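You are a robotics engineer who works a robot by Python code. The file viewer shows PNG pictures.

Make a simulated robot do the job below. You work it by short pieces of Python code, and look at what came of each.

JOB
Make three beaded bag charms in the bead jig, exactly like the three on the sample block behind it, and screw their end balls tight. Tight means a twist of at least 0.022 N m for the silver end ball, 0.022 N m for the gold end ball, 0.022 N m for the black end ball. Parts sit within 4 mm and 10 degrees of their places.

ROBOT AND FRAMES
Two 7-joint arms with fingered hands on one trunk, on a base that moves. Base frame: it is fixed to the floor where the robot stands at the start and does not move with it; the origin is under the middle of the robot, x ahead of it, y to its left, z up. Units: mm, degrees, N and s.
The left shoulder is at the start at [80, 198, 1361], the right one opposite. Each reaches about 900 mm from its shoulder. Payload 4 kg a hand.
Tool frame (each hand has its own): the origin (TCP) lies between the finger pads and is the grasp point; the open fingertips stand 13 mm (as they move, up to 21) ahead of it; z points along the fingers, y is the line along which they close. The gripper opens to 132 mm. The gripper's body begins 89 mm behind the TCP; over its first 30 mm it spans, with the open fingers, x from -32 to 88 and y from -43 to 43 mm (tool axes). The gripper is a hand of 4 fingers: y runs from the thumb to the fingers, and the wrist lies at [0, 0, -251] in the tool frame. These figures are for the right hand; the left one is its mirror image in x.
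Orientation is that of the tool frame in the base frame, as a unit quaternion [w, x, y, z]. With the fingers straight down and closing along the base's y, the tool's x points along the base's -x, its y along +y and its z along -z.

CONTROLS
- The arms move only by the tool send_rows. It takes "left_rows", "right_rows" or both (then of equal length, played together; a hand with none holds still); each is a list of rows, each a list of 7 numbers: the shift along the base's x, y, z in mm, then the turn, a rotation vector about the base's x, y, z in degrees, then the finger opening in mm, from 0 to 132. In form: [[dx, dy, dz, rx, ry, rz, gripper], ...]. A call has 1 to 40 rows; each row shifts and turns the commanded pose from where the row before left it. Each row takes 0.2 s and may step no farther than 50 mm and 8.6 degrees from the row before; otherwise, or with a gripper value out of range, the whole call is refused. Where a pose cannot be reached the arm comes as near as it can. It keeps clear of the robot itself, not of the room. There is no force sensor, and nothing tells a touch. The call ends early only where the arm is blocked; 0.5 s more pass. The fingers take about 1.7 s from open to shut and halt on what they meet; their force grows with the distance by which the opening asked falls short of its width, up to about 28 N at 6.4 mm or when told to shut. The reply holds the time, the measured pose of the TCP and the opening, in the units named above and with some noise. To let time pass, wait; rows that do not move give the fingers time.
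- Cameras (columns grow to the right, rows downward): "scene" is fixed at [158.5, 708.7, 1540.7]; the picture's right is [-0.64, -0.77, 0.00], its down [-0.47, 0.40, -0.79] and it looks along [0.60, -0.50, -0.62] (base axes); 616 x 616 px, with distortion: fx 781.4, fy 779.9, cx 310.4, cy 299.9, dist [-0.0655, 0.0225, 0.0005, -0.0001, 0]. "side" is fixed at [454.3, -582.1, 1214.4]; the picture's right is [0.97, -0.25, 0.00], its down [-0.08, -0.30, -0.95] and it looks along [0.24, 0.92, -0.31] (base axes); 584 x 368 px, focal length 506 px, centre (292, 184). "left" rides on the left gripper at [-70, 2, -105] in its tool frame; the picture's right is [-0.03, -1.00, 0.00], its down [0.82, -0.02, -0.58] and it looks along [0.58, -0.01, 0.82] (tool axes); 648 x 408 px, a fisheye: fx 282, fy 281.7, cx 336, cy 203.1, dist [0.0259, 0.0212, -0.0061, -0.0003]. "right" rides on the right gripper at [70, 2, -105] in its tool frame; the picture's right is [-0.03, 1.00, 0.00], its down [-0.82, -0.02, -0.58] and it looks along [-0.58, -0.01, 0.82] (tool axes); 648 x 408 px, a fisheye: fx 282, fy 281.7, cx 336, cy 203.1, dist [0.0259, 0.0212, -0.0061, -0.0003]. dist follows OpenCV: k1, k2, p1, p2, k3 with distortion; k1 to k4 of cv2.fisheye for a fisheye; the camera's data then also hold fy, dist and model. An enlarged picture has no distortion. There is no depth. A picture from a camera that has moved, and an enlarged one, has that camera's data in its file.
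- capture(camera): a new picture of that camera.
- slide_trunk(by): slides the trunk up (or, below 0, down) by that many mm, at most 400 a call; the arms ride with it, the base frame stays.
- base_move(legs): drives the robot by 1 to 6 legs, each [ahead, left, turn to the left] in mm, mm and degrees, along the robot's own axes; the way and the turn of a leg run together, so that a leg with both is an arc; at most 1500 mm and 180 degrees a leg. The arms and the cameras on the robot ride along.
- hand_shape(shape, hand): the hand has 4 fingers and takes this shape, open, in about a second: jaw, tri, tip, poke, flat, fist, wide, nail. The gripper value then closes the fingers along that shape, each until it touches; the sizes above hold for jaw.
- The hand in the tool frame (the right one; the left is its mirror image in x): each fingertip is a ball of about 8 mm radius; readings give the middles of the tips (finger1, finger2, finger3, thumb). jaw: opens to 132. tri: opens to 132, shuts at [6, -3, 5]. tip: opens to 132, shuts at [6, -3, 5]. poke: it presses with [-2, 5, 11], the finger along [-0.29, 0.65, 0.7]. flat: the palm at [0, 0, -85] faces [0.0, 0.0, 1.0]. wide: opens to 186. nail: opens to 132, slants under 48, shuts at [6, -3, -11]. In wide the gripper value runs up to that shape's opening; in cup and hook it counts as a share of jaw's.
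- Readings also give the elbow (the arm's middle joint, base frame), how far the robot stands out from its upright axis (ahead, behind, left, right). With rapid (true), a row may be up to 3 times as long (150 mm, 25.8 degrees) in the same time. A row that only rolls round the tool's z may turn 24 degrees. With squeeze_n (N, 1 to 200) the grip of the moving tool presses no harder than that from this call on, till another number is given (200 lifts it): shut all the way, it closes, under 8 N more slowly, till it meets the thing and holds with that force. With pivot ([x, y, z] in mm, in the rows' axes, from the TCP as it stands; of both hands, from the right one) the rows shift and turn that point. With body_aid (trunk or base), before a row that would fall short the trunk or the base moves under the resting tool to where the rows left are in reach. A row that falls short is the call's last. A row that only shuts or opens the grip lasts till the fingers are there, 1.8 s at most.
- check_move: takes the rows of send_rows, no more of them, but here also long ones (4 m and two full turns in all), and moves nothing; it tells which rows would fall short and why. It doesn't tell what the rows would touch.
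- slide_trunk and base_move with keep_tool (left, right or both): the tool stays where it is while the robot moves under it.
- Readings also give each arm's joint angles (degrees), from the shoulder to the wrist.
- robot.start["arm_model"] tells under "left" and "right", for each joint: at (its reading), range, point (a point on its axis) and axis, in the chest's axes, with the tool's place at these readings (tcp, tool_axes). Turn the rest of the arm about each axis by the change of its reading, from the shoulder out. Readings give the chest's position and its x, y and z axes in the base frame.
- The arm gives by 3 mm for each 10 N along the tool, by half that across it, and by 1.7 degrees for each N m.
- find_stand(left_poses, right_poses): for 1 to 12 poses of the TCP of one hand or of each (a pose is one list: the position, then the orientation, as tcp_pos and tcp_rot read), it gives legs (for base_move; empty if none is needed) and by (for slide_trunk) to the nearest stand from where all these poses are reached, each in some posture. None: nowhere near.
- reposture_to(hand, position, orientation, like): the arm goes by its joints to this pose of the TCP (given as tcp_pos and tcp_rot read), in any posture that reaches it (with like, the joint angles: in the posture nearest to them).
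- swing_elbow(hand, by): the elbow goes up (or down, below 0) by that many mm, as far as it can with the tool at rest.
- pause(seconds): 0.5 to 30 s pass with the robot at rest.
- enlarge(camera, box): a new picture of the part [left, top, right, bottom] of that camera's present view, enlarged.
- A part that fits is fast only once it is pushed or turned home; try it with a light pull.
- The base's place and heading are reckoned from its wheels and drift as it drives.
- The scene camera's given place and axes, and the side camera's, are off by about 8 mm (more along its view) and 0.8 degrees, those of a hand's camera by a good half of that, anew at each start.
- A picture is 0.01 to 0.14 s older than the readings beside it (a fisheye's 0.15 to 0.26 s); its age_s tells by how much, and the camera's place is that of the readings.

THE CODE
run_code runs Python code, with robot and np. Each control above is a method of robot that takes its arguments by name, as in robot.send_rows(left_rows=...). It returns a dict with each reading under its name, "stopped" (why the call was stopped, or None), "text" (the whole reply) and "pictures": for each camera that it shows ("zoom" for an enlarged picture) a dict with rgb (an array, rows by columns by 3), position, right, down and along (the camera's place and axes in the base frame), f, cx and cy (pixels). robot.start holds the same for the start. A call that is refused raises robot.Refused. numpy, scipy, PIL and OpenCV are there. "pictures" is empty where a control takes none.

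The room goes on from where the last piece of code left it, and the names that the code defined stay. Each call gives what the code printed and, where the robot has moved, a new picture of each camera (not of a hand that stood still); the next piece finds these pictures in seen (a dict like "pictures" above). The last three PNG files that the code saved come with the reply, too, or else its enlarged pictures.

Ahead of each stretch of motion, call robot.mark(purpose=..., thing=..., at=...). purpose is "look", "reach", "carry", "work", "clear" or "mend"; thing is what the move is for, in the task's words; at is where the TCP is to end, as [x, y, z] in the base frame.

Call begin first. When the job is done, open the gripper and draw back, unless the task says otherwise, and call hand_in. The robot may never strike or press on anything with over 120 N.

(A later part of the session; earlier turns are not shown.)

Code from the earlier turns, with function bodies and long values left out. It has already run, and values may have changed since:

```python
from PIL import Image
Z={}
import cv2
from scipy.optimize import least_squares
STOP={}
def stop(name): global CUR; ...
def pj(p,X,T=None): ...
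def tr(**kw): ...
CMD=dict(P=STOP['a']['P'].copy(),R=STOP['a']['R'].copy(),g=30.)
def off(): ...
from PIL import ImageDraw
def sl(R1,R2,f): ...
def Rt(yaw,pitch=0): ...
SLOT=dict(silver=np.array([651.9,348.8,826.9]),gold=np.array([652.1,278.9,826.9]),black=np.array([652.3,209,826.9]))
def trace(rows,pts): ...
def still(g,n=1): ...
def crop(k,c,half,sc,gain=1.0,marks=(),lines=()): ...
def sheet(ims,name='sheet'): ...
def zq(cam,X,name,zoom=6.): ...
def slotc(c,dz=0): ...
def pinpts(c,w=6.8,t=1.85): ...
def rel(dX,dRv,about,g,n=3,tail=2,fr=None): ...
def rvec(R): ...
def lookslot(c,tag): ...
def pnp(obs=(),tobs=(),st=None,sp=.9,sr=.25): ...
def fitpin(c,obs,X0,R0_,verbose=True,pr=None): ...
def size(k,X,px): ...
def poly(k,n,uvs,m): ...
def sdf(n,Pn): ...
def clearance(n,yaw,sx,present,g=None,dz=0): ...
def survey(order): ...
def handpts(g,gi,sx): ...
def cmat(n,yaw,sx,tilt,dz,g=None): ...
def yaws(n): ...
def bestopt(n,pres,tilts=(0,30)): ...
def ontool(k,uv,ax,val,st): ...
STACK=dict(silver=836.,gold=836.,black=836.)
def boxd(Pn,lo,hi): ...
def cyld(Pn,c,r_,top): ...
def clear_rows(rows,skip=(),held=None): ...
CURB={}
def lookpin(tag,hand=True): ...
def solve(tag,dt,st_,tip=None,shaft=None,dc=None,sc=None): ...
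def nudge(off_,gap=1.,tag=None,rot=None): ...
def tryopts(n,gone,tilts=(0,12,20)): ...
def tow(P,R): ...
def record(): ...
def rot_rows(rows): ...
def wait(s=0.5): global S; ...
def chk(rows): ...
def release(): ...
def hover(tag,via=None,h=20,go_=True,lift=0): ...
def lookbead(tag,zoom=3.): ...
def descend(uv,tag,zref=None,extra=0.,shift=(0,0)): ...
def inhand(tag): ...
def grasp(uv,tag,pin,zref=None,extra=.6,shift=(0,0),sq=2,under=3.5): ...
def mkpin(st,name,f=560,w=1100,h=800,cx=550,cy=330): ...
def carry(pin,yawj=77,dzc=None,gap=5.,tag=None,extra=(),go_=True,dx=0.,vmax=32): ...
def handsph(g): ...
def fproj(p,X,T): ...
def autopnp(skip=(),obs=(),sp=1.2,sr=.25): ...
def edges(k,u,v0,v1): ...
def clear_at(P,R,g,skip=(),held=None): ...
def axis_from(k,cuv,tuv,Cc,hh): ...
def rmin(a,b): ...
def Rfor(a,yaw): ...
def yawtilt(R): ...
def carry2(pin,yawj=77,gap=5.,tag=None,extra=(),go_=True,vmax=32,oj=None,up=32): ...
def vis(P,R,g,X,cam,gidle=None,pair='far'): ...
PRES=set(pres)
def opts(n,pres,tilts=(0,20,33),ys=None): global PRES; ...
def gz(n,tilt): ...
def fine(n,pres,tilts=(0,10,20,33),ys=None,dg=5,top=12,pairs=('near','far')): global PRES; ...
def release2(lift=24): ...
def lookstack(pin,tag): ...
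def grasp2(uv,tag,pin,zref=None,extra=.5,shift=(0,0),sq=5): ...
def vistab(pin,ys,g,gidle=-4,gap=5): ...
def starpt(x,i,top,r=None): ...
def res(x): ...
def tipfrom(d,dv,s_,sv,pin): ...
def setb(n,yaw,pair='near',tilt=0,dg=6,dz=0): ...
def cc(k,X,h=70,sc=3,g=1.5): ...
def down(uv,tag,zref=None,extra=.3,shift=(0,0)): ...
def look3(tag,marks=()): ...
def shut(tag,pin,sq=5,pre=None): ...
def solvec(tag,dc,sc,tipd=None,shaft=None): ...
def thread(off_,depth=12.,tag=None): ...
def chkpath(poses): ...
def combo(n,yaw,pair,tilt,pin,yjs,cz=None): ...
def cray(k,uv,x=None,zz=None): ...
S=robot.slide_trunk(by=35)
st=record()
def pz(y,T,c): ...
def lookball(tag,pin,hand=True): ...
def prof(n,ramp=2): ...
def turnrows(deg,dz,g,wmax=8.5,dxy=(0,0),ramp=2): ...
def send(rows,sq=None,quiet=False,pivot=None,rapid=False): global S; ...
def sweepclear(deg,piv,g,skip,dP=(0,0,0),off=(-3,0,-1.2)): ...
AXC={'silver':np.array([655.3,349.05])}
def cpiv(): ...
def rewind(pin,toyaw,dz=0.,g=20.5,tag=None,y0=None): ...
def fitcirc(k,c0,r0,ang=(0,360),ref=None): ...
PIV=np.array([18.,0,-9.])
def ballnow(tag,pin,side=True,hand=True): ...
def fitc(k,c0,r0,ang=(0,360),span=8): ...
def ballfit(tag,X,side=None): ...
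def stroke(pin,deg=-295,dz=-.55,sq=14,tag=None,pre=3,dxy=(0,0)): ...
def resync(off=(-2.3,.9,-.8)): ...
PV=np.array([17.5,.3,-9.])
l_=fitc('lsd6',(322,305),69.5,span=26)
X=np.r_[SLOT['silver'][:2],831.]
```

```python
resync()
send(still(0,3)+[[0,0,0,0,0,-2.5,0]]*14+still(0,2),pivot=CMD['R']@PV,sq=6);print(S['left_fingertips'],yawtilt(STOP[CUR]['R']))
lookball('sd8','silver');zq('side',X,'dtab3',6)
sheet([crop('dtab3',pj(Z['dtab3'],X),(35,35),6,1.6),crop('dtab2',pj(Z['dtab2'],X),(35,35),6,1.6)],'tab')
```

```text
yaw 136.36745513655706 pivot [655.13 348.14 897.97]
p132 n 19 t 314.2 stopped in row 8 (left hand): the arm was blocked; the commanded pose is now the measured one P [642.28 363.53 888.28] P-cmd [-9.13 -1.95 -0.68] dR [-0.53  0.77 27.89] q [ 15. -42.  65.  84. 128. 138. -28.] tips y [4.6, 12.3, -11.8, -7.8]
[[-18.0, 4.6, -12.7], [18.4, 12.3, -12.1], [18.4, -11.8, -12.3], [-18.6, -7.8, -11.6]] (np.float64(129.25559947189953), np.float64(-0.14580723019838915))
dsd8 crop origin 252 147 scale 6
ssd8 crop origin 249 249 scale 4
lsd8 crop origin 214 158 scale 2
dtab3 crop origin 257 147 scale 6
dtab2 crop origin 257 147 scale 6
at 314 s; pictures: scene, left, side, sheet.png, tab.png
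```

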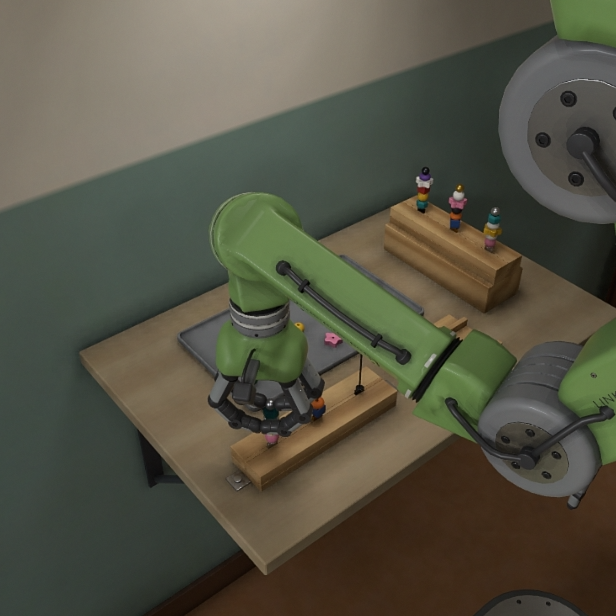

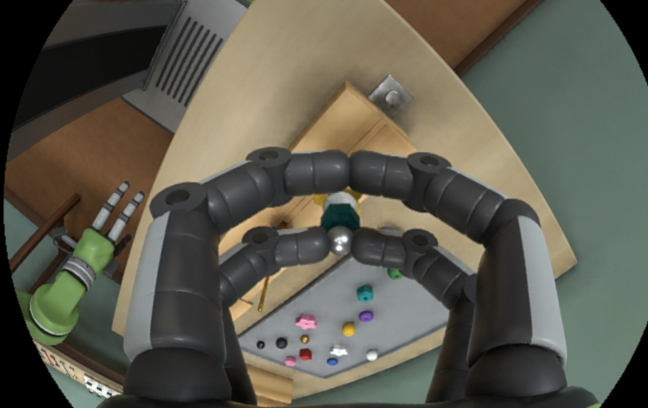

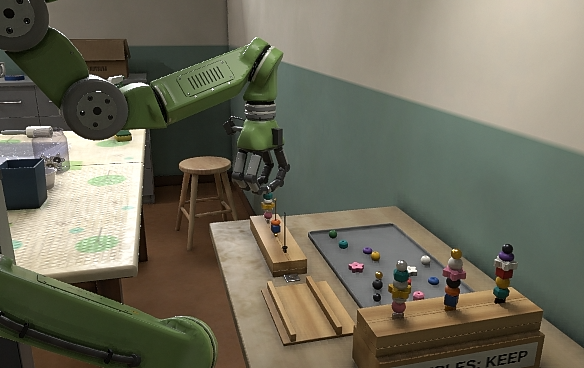

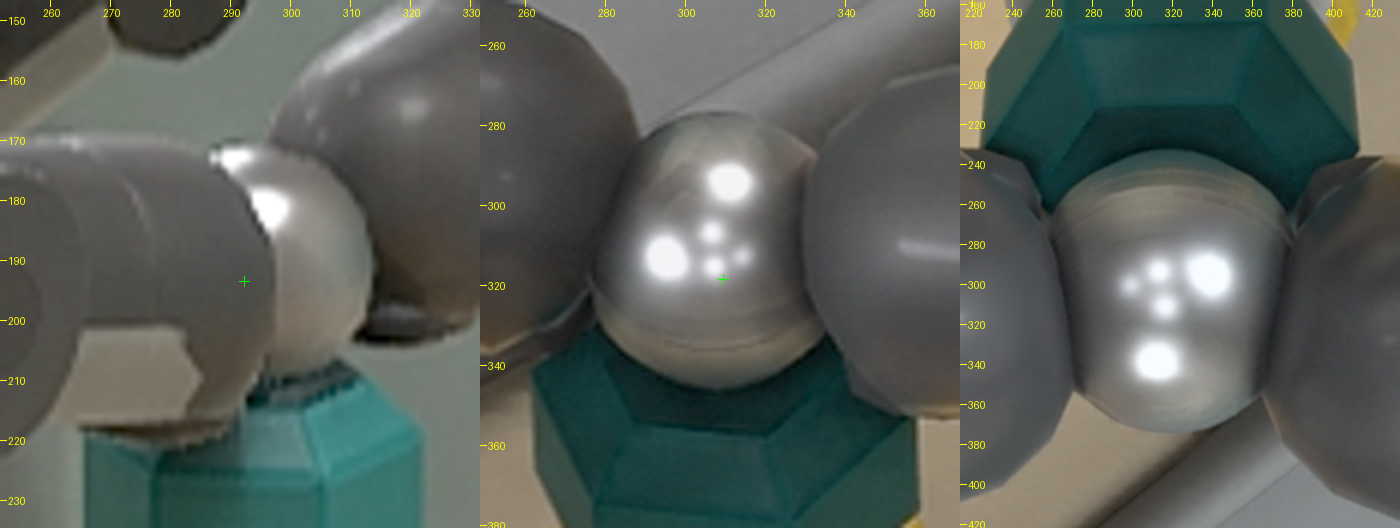

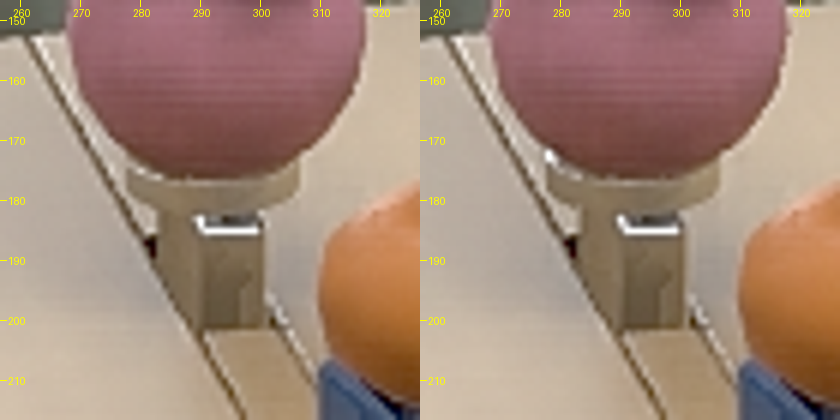

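```python
def edgeprof(k,c0,r0,ang):
    a=cv2.GaussianBlur(Z[k]['rgb'].astype(np.float32),(0,0),.8);pts=[];ts=np.arange(ang[0],ang[1],1.)
    for t in np.radians(ts):
        rr=np.arange(r0-4,r0+4,.05);xs=(c0[0]+rr*np.cos(t)).astype(np.float32);ys=(c0[1]+rr*np.sin(t)).astype(np.float32)
        v=cv2.remap(a,xs[None],ys[None],cv2.INTER_CUBIC)[0];gd=np.linalg.norm(v[20:]-v[:-20],axis=1);w=np.clip(gd-gd.max()*.6,0,None);pts.append((rr[10:-10]*w).sum()/w.sum())
    pts=np.array(pts);A=np.c_[np.ones(len(ts)),np.cos(np.radians(ts)),np.sin(np.radians(ts))];return ts,pts-A@np.linalg.lstsq(A,pts,rcond=None)[0]
im=Image.new('RGB',(1300,700),'white');d=ImageDraw.Draw(im)
for i,k in enumerate(('lsd1','lsd4','lsd6','lsd7','lsd8')):
    c_=fitc(k,(320,305),70,span=10)
    for j,ang in enumerate(((-140,-40),(60,120))):
        ts,p=edgeprof(k,c_[:2],c_[2],ang);d.line([(20+j*750+(t-ang[0])*7,80+i*130-v*90) for t,v in zip(ts,p)],fill='black');d.text((5,60+i*130),k,fill='red')
im.save('prof.png')
```

```text
at 314 s; pictures: prof.png
```

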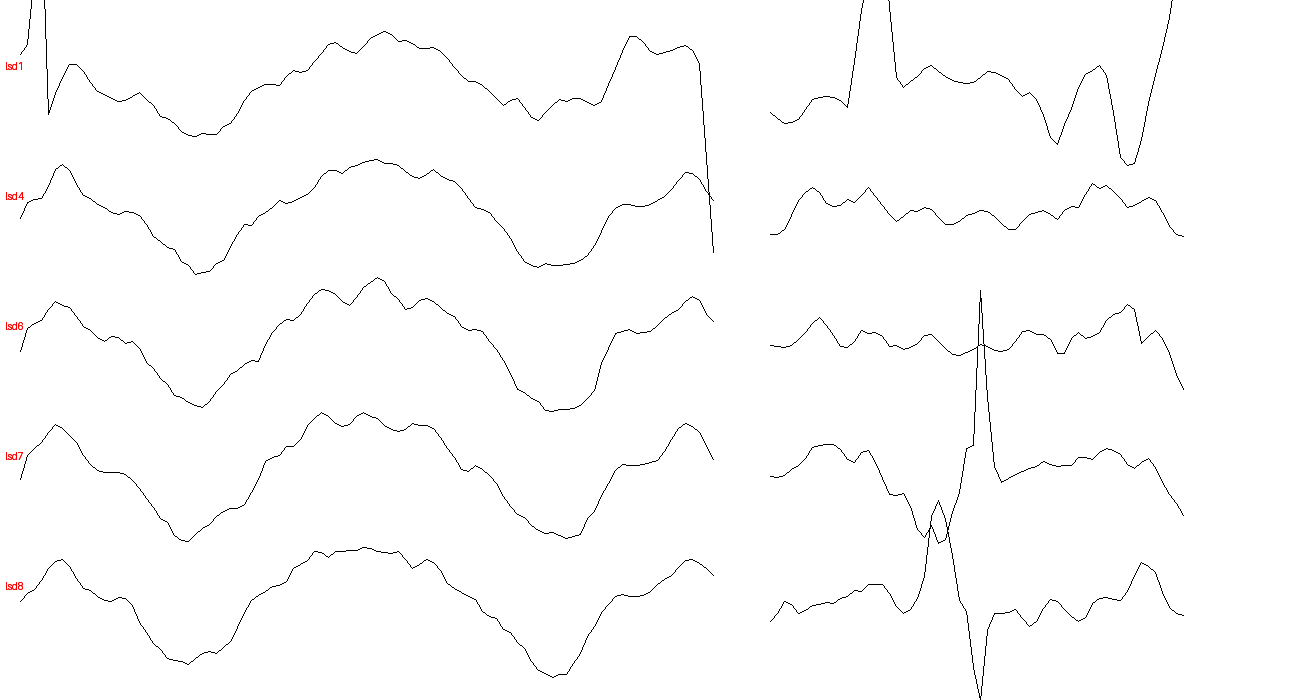

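```python
resync()
robot.mark(purpose='clear',thing='silver end ball',at=list(CMD['P']+[0,0,24]))
send(still(22,2)+[[0,0,24*f,0,0,0,22] for f in(.25,.4,.35)],sq=200);STACK['silver']=903.;PRES.discard('silver')
lookball('se1','silver',hand=False);s_=fitc('sse1',(309,312),34,span=14);d_=fitc('dse1',(293,190),19.5,ang=(-200,20),span=10);print(s_,d_,tr(dse1=d_[:2],sse1=s_[:2]))
sheet(lookstack('silver','se1'),'stack')
print('kball',*opts('kball',PRES))
```

```text
yaw 129.25559947189953 pivot [655.97 348.69 898.08]
p133 n 5 t 315.8 stopped in row 3 (left hand): the arm was blocked (arm near the robot's body); the commanded pose is now the measured one P [642.32 363.54 888.07] P-cmd [ -2.26   0.91 -25.01] dR [-0.68  0.63  0.  ] q [ 15. -42.  65.  84. 128. 138. -28.] tips y [19.2, 19.4, -19.3, -18.7]
dse1 crop origin 252 147 scale 6
sse1 crop origin 249 249 scale 4
[309.13 312.63  34.03] [292.92 192.56  21.51] (array([652.07, 347.99, 895.85]), [0.3, 0.3])
dsse1 crop origin 233 59 scale 2
ssse1 crop origin 239 182 scale 2
kball 0/20f:1red(m24) 15/33f:7black(m38) 30/33f:8red(m45) 45/20f:3gold(m40) 45/33f:6rim(m48) 60/20f:1red(m41) 60/33f:3rim(m48) 120/20f:6black(m41) 120/33f:5black(m14) 180/20f:3gold(m25) 195/20f:7black(m18) 195/33f:8gold(m12) 210/20f:3black(m15) 210/33f:9phex(m6) 225/20f:2black(m8) 300/20f:3red(m2)
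at 316 s; pictures: scene, left, side, sheet.png, stack.png
```

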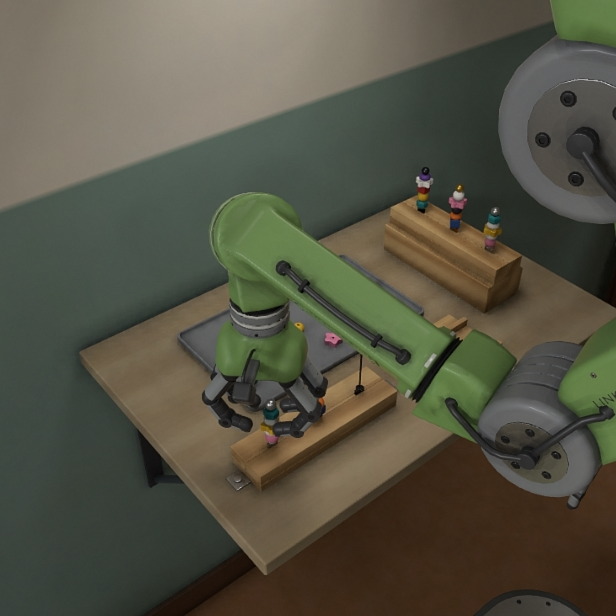

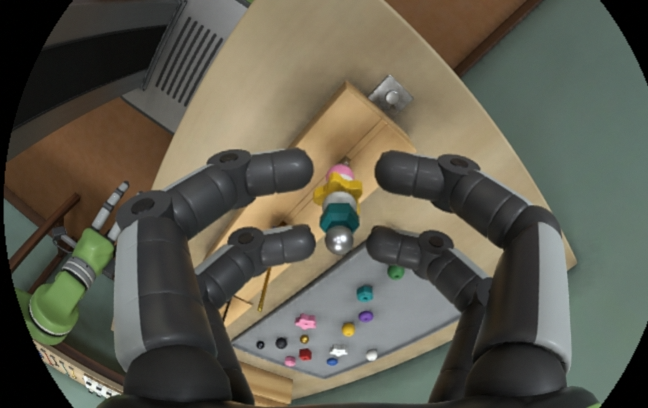

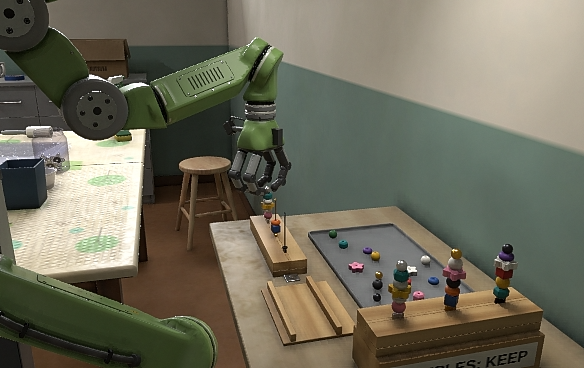

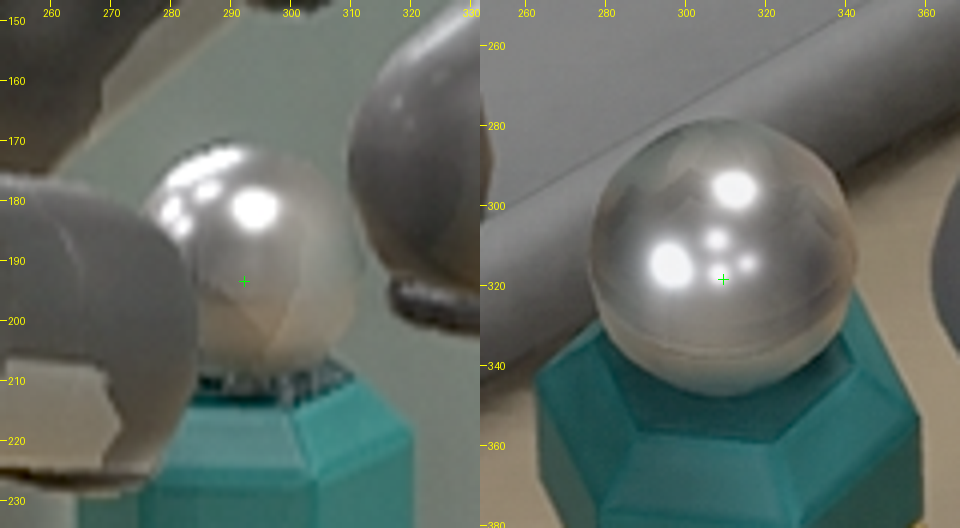

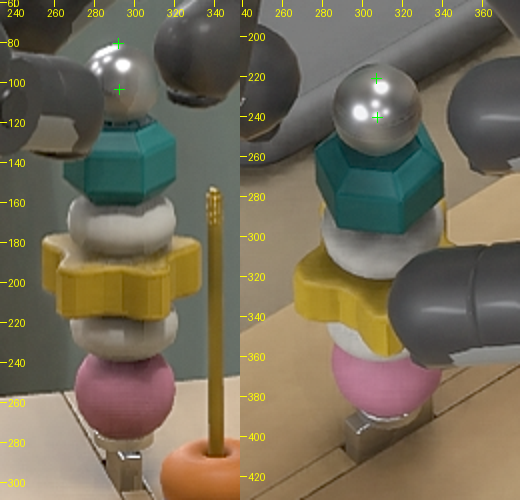

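```python
PRES.discard('silver');resync()
robot.mark(purpose='work',thing='silver end ball',at=list(CMD['P']))
S=robot.slide_trunk(by=30,keep_tool='left');st=record();print(CUR,S['stopped'],S['chest position'],st['P']-CMD['P'],rvec(st['R']@CMD['R'].T),S['left_joint angles'],S["left joints allow a turn about the tool's z of"])
ch=np.array(S['chest position'])
lookball('se2','silver');ballfit('se2',np.array([651.9,348.2,896.35]))
```

```text
yaw 129.25866982231113 pivot [656.01 348.7  897.87]
Traceback (most recent call last):
  File "code218", line 3, in <module>
    S=robot.slide_trunk(by=30,keep_tool='left');st=record();print(CUR,S['stopped'],S['chest position'],st['P']-CMD['P'],rvec(st['R']@CMD['R'].T),S['left_joint angles'],S["left joints allow a turn about the tool's z of"])
                                                                                                                                                                        ~^^^^^^^^^^^^^^^^^^^^^^^^^^^^^^^^^^^^^^^^^^^^^^^^^^
KeyError: "left joints allow a turn about the tool's z of"
at 317 s; pictures: scene, right, side
```

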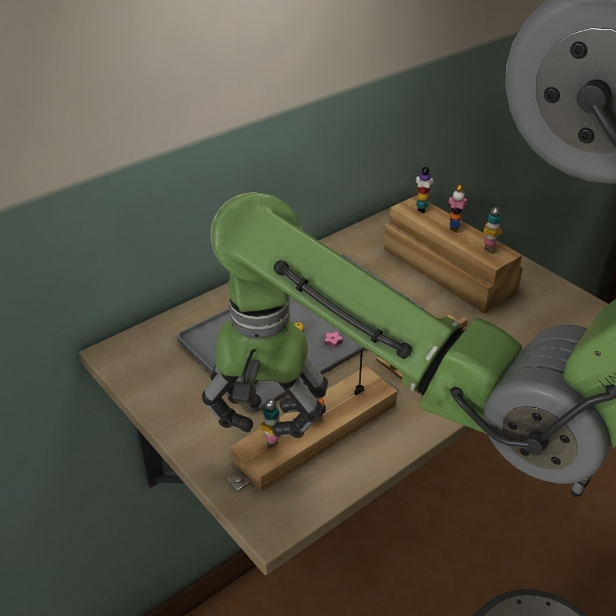

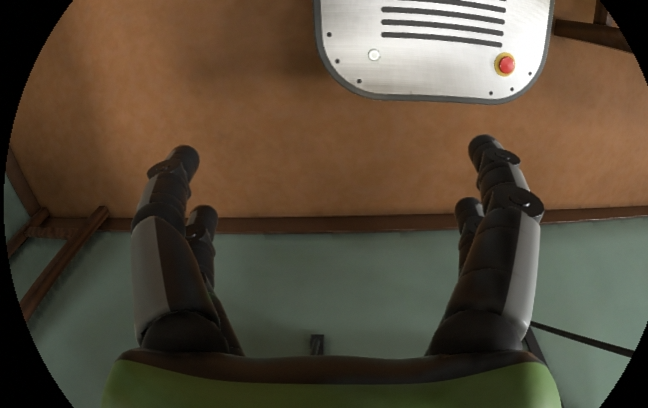

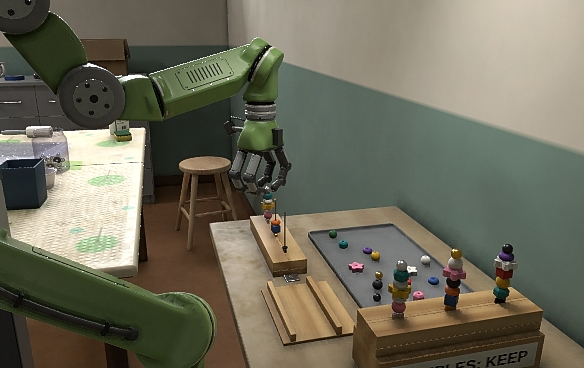

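```python
st=STOP[CUR];print(CUR,S['stopped'],S['chest position'],st['P']-CMD['P'],rvec(st['R']@CMD['R'].T),S['left_joint angles'],S['right_tcp_pos'])
ch=np.array(S['chest position'])
lookball('se2','silver');ballfit('se2',np.array([651.9,348.2,896.35]))
```

```text
p134 None [290.1, 89.7, 1374.8] [-2.24  0.61 -1.1 ] [-0.71  0.66 -0.02] [14.6, -40.1, 60.2, 83.7, 132.4, 131.7, -24.0] [457.3, -102.9, 647.7]
dse2 crop origin 252 147 scale 6
sse2 crop origin 249 249 scale 4
lse2 crop origin 214 158 scale 2
scene [309.1  312.56  33.99] ball [652.08 348.17 896.35] tool [17.84  2.16 -8.5 ] handcam [320.05 299.99  70.17] [18.35  0.24 -8.5 ]
at 317 s; pictures: sheet.png
```

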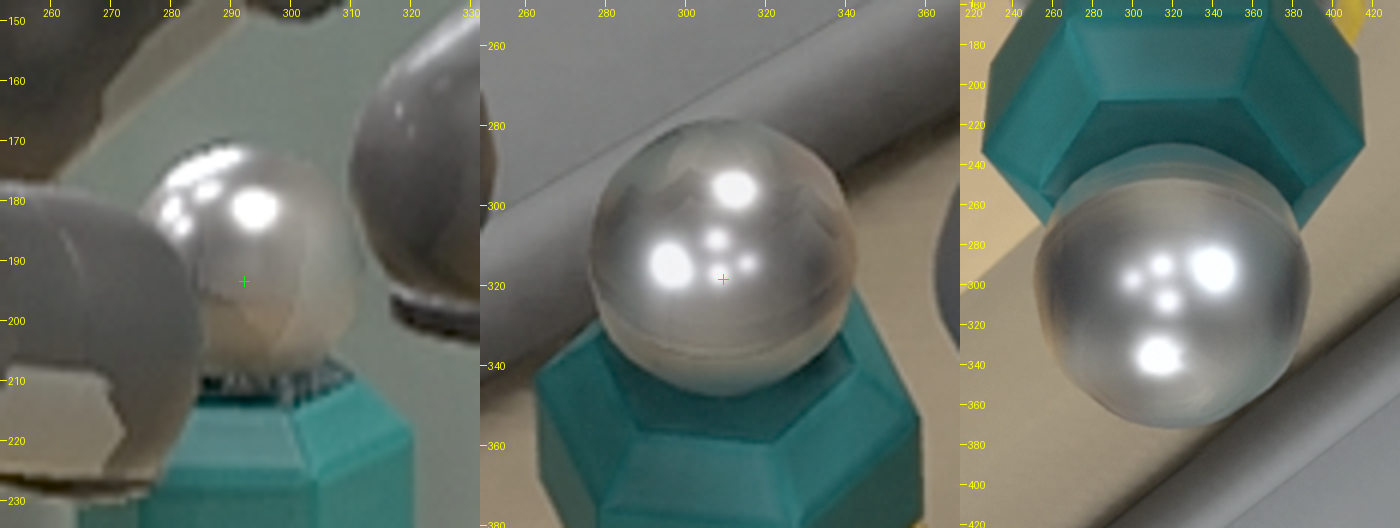

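```python
AXC['silver']=cpiv()[:2]+np.array([.3,0.])
print(cpiv());CURB['c']=np.array([18.8,0,-9.3])
rewind('silver',305,dz=-.7,tag='se3');ballfit('se3',np.array([651.9,348.2,896.35]));print(S['chest position'])
```

```text
[656.01 348.7  897.87]
p135 n 15 t 320.1 None P [663.65 334.58 886.34] P-cmd [-2.98  0.62 -1.83] dR [ 0.43 -0.46  0.3 ] q [  8. -21.  30. 102. 122. 144. 150.] tips y [18.1, 19.4, -17.9, -18.3]
pivot cmd [656.31 348.7  897.17] yaw 305
dse3 crop origin 252 147 scale 6
sse3 crop origin 249 249 scale 4
lse3 crop origin 214 158 scale 2
scene [309.13 312.57  33.99] ball [652.08 348.17 896.35] tool [ 17.8   -1.48 -10.  ] handcam [329.09 329.88  68.95] [ 20.44  -0.67 -10.  ]
[289.8, 91.0, 1375.9]
at 320 s; pictures: scene, left, side, sheet.png
```

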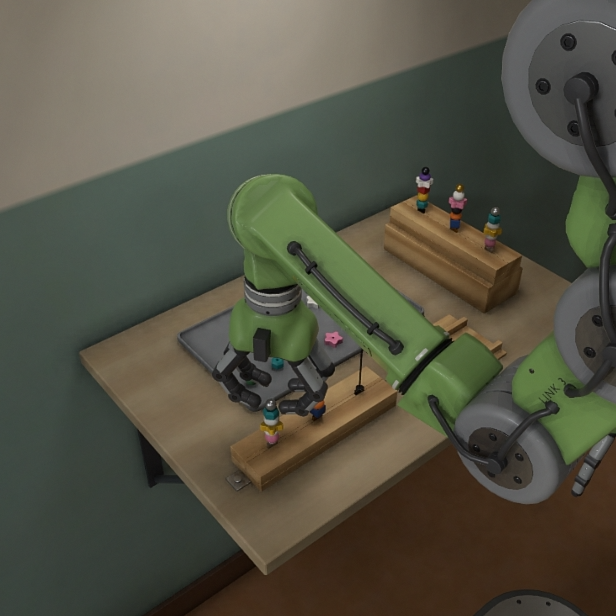

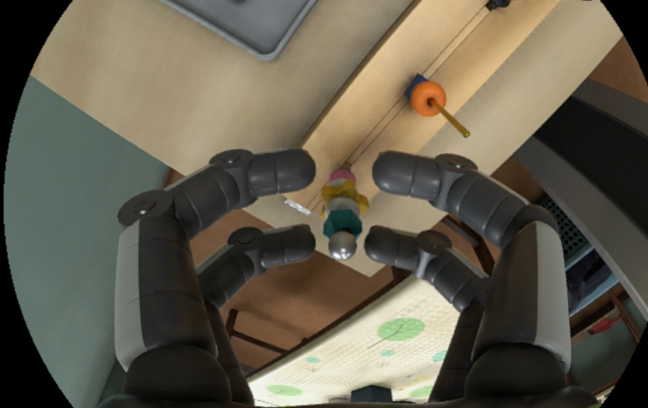

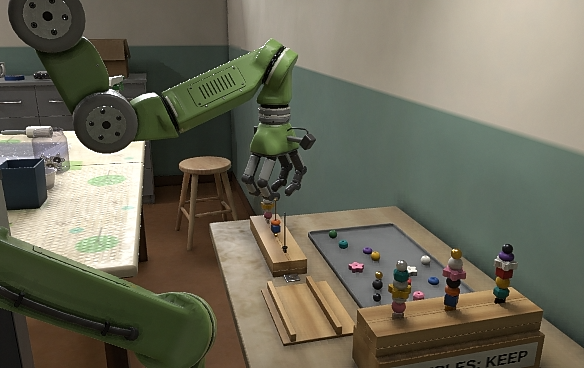

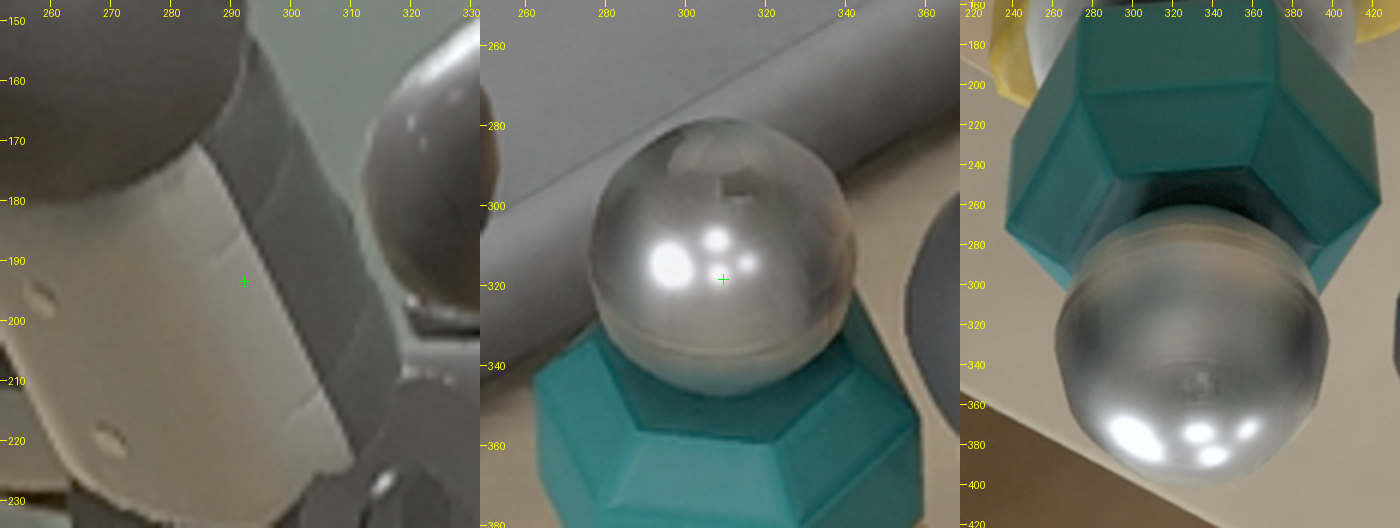

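```python
Rk=CMD['R'].copy();send([[-.4,.55,1.7,-.25,.5,0,20.5]]+still(20.5,2),pivot=CMD['R']@PIV);cp_=cpiv();CMD['R']=Rk;CMD['P']=cp_-Rk@PIV
lookball('se4','silver');ballfit('se4',np.array([651.9,348.2,896.35]))
zq('side',X,'dtab4',6)
```

```text
p136 n 3 t 320.8 None P [663.06 332.97 888.19] P-cmd [-3.09 -1.5  -1.65] dR [ 0.65 -0.92  0.12] q [  8. -21.  30. 103. 122. 145. 149.] tips y [18.1, 19.4, -17.9, -18.3]
dse4 crop origin 252 147 scale 6
sse4 crop origin 249 249 scale 4
lse4 crop origin 214 158 scale 2
scene [309.12 312.55  34.  ] ball [652.08 348.17 896.35] tool [18.76 -0.15 -8.13] handcam [326.19 314.12  68.56] [20.19 -0.41 -8.13]
at 321 s; pictures: scene, side, sheet.png
```

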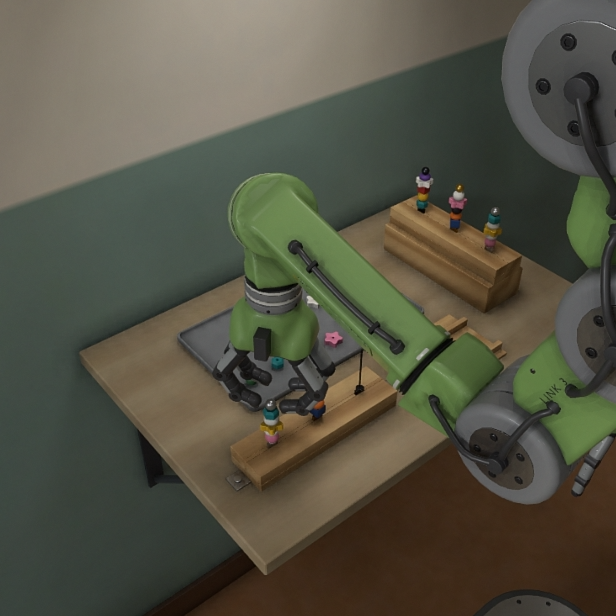

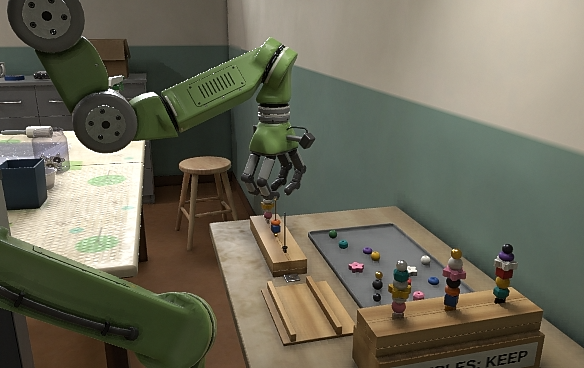

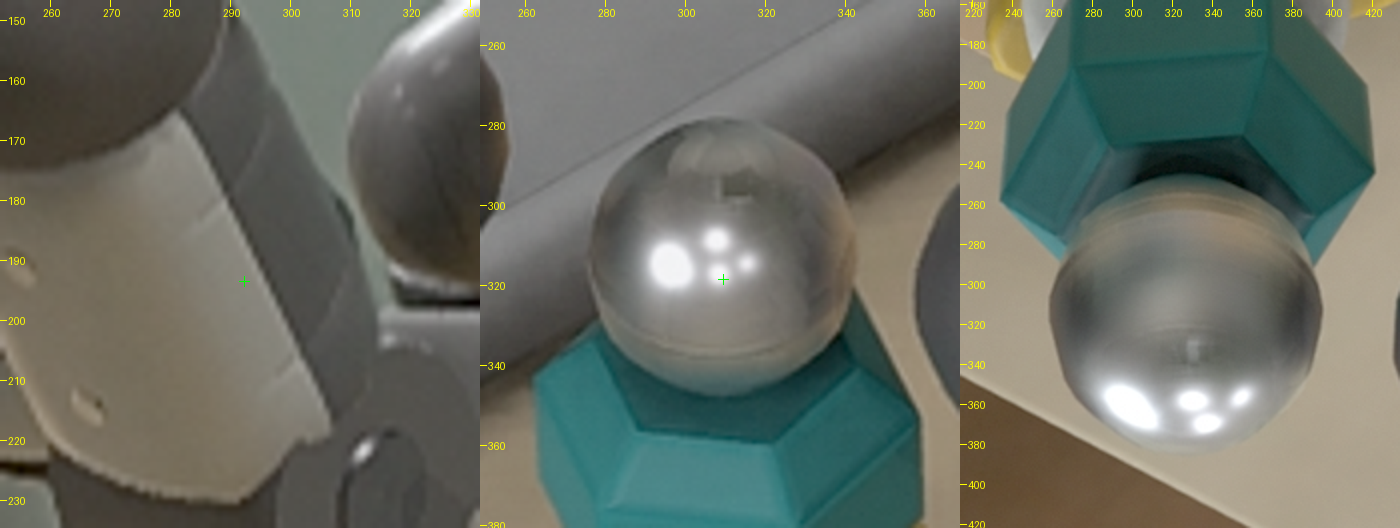

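```python
st_=stroke('silver',deg=-200,tag='se5',dz=-.1,dxy=(.3,0))
print(yawtilt(STOP[CUR]['R']));zq('side',X,'dtab5',6)
sheet([crop('dtab5',pj(Z['dtab5'],X),(35,35),6,1.6),crop('dtab4',pj(Z['dtab4'],X),(35,35),6,1.6)],'tab')
```

```text
p137 n 31 t 328.5 None P [647.63 367.39 888.01] P-cmd [-3.91  0.75 -1.76] dR [-0.26  0.22  0.04] q [ 15. -40.  62.  81. 134. 130. -47.] tips y [3.8, 11.0, -10.5, -7.0]
pivot cmd [656.21 349.25 898.77] [[-18.3, 3.8, -12.2], [18.4, 11.0, -12.3], [18.3, -10.5, -11.9], [-18.3, -7.0, -12.0]] [290.1, 90.9, 1376.2]
dse5 crop origin 252 147 scale 6
sse5 crop origin 249 249 scale 4
lse5 crop origin 214 158 scale 2
(np.float64(105.04400284492698), np.float64(-0.1898244697942911))
dtab5 crop origin 257 147 scale 6
dtab4 crop origin 257 147 scale 6
at 328 s; pictures: scene, left, side, sheet.png, held.png, tab.png
```

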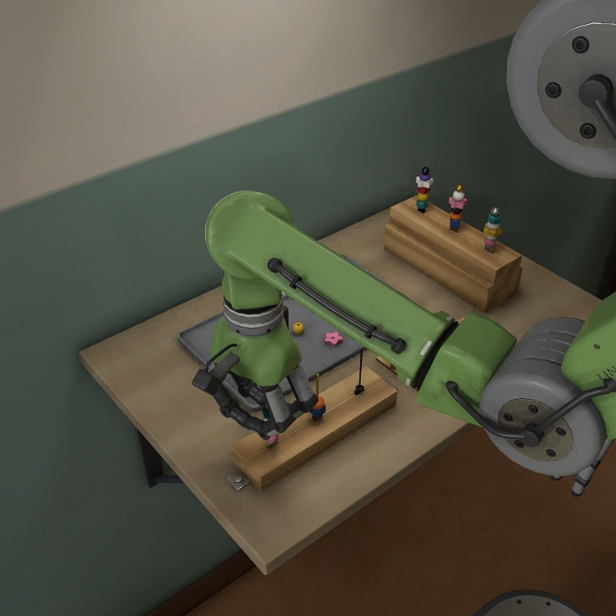

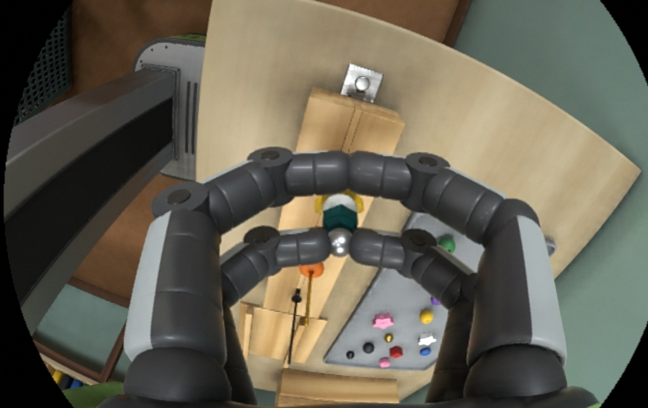

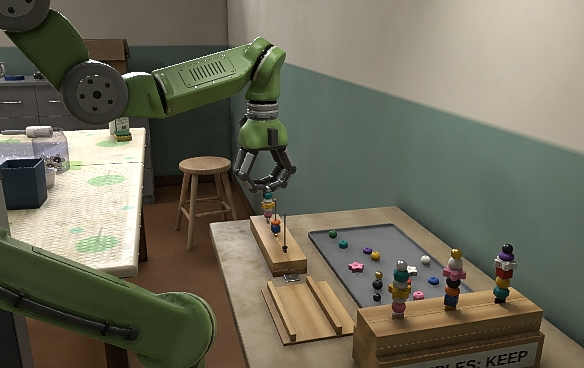

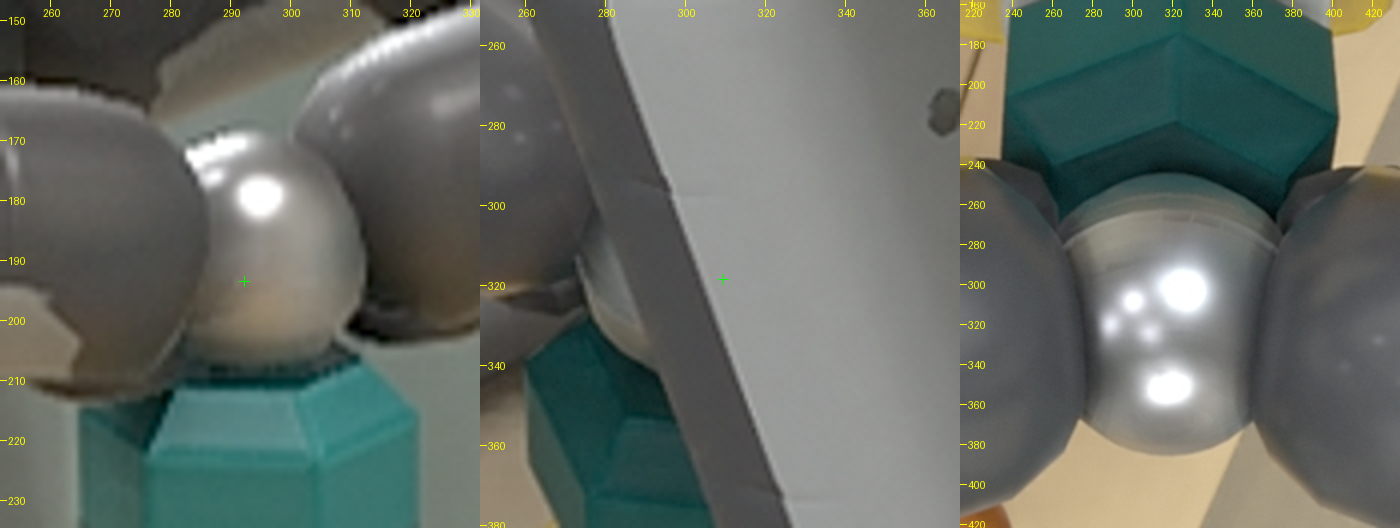

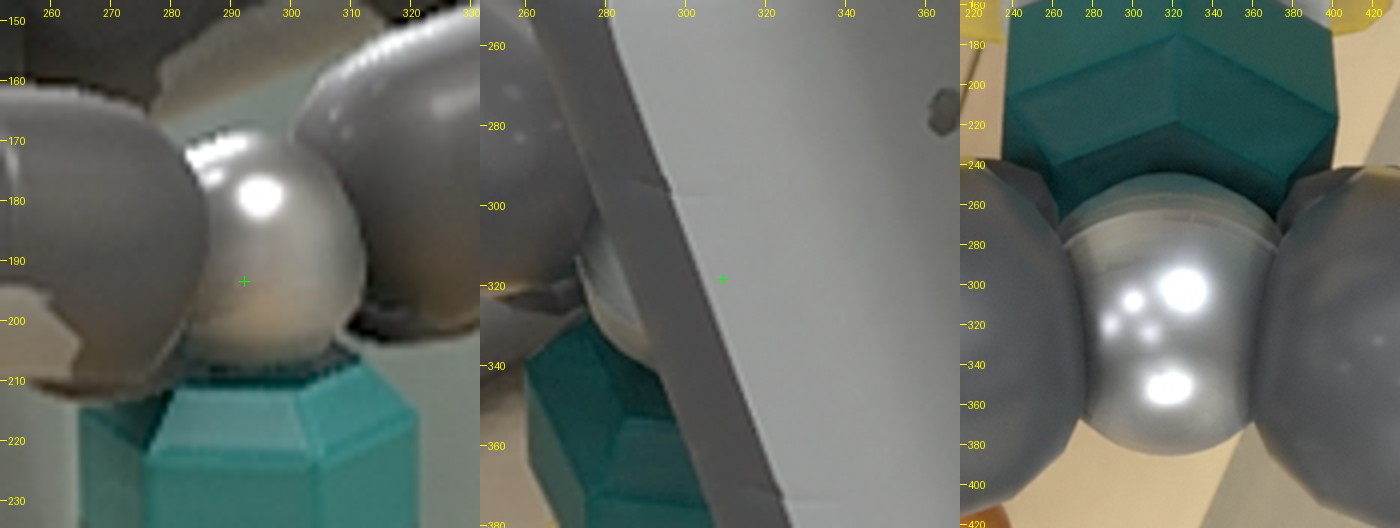

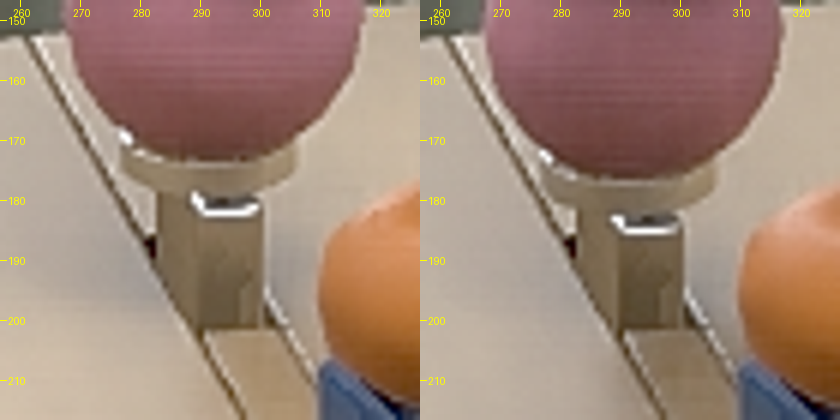

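```python
rows=turnrows(-95,-.2,0,wmax=8.5);rows[0][2]-=.5;rows[1][2]-=.4
send(rows+still(0,2),pivot=CMD['R']@PIV);print(S['left_fingertips']);lookball('se6','silver');Image.open('sheet.png').copy().save('held.png');zq('side',X,'dtab6',6)
if not S['stopped']:
    send(still(20.5,2),sq=200);lookball('se7','silver');ballfit('se7',np.array([652,348.25,896.]))
sheet([crop('dtab6',pj(Z['dtab6'],X),(35,35),6,1.6),crop('dtab4',pj(Z['dtab4'],X),(35,35),6,1.6)],'tab')
```

```text
p138 n 16 t 331.7 None P [671.97 352.42 886.61] P-cmd [-1.97  0.04 -2.06] dR [ 0.36  0.35 -0.01] q [  11.  -40.   70.   71.  135.  126. -136.] tips y [3.8, 11.0, -10.5, -7.0]
[[-18.3, 3.8, -12.2], [18.4, 11.0, -12.3], [18.3, -10.5, -11.9], [-18.3, -7.0, -12.0]]
dse6 crop origin 252 147 scale 6
sse6 crop origin 249 249 scale 4
lse6 crop origin 214 158 scale 2
p139 n 2 t 332.9 None P [671.85 352.53 886.44] P-cmd [-2.08  0.15 -2.23] dR [0.35 0.31 0.03] q [  11.  -40.   70.   71.  135.  126. -136.] tips y [17.7, 18.2, -19.3, -17.9]
dse7 crop origin 252 147 scale 6
sse7 crop origin 249 249 scale 4
lse7 crop origin 214 158 scale 2
scene [317.14 324.48  34.08] ball [648.9  348.67 896.  ] tool [23.31  0.26 -9.45] handcam [307.79 340.6   68.33] [22.42  1.29 -9.45]
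dtab6 crop origin 257 147 scale 6
dtab4 crop origin 257 147 scale 6
at 333 s; pictures: scene, left, side, held.png, sheet.png, tab.png
```

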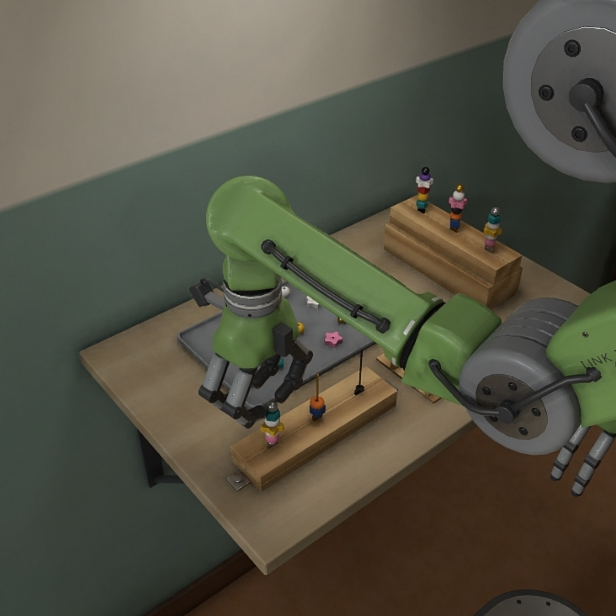

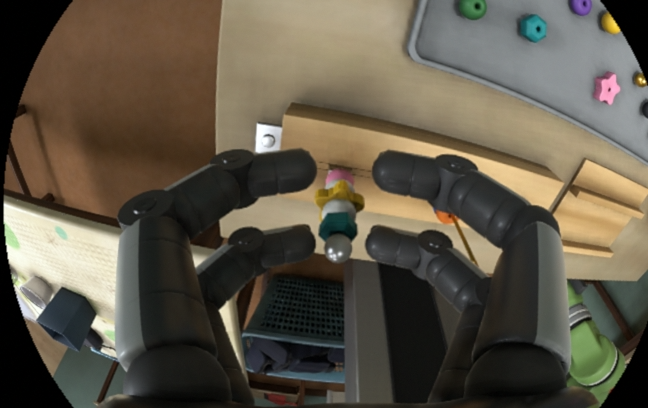

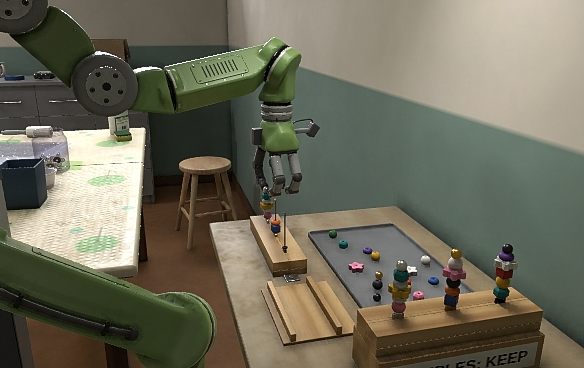

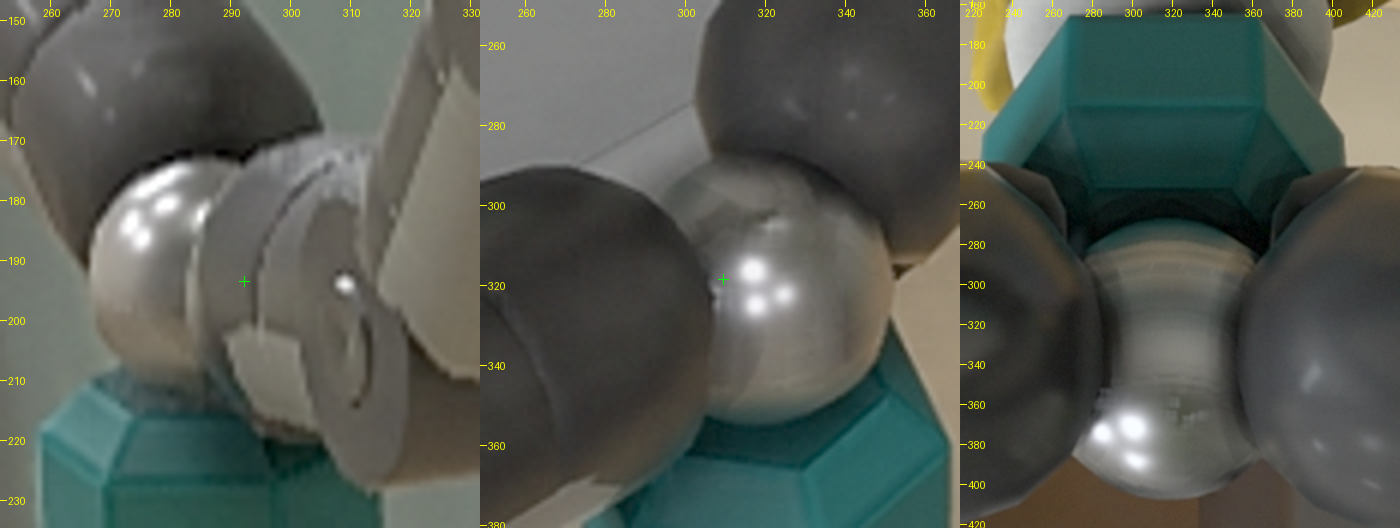

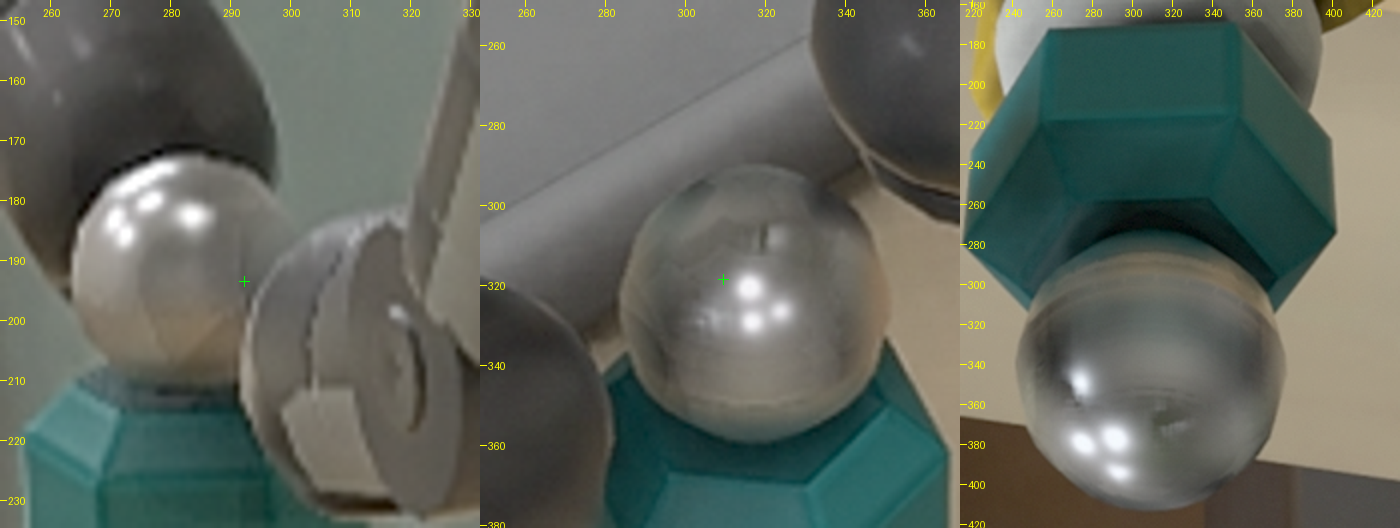

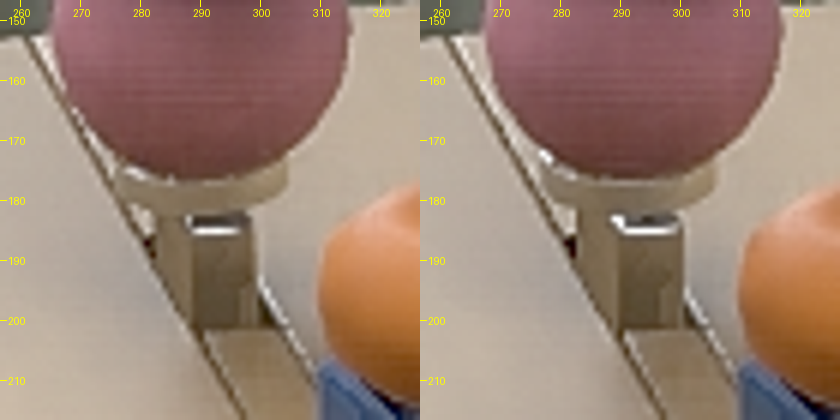

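```python
def fitr(k,c0,r0,ang):
    c=np.array(c0,float)
    for it in range(2):
        a=cv2.GaussianBlur(Z[k]['rgb'].astype(np.float32),(0,0),.6);pts=[]
        for t in np.radians(np.arange(ang[0],ang[1],3.)):
            rr=np.arange(r0-2.5,r0+2.5,.05);xs=(c[0]+rr*np.cos(t)).astype(np.float32);ys=(c[1]+rr*np.sin(t)).astype(np.float32)
            v=cv2.remap(a,xs[None],ys[None],cv2.INTER_CUBIC)[0];gd=np.linalg.norm(v[16:]-v[:-16],axis=1);i=gd.argmax()+8;pts.append((xs[i],ys[i]))
        pts=np.array(pts,float);c=least_squares(lambda x:np.hypot(*(pts-x).T)-r0,c,loss='cauchy',f_scale=.4).x
    return c
for d_,s_,c0,ang in(('dsc3','ssc3',(292.6,185.3),(-180,0)),('dsc8','ssc8',(292,188.3),(-200,-60)),('dsd2','ssd2',(293,189.6),(-200,-50)),('dse2','sse2',(293,190.7),(-140,-40)),('dse7','sse7',(283,192.3),(-200,-50))):
    cd=fitr(d_,c0,19.7,ang);cs=fitc(s_,(312,315),34,span=12);print(d_,cd,cs,tr(**{d_:cd,s_:cs[:2]}))
```

```text
dsc3 [292.6  185.48] [308.71 306.01  34.1 ] (array([651.91, 348.23, 898.13]), [0.2, 0.2])
dsc8 [292.05 188.55] [309.58 310.2   34.01] (array([651.72, 348.2 , 897.1 ]), [0.2, 0.2])
dsd2 [292.61 190.06] [308.9  311.46  34.04] (array([651.92, 348.21, 896.58]), [0.2, 0.2])
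dse2 [292.68 190.63] [309.1  312.64  34.01] (array([651.9 , 348.22, 896.34]), [0.1, 0.1])
dse7 [283.04 192.37] [317.18 324.47  34.07] (array([648.79, 348.64, 895.87]), [0.2, 0.2])
at 333 s; pictures: none, as the robot has not moved
```

```python
AXC['silver']=np.array([652.6,349.7])
rewind('silver',305,dz=.9,tag='sf1');ballfit('sf1',np.array([648.8,348.64,895.87]))
```

```text
p140 n 22 t 337.4 None P [659.66 334.94 885.41] P-cmd [-3.27 -0.02 -4.16] dR [ 0.3  -0.1   0.24] q [  8. -17.  22. 108. 119. 149. 146.] tips y [17.7, 18.2, -19.3, -17.9]
pivot cmd [652.6  349.7  898.57] yaw 305
dsf1 crop origin 252 147 scale 6
ssf1 crop origin 249 249 scale 4
lsf1 crop origin 214 158 scale 2
scene [317.07 324.5   34.12] ball [649.01 348.61 895.87] tool [ 17.34  -0.76 -10.4 ] handcam [326.05 314.06  69.07] [ 18.04  -0.29 -10.4 ]
at 337 s; pictures: scene, left, side, sheet.png
```

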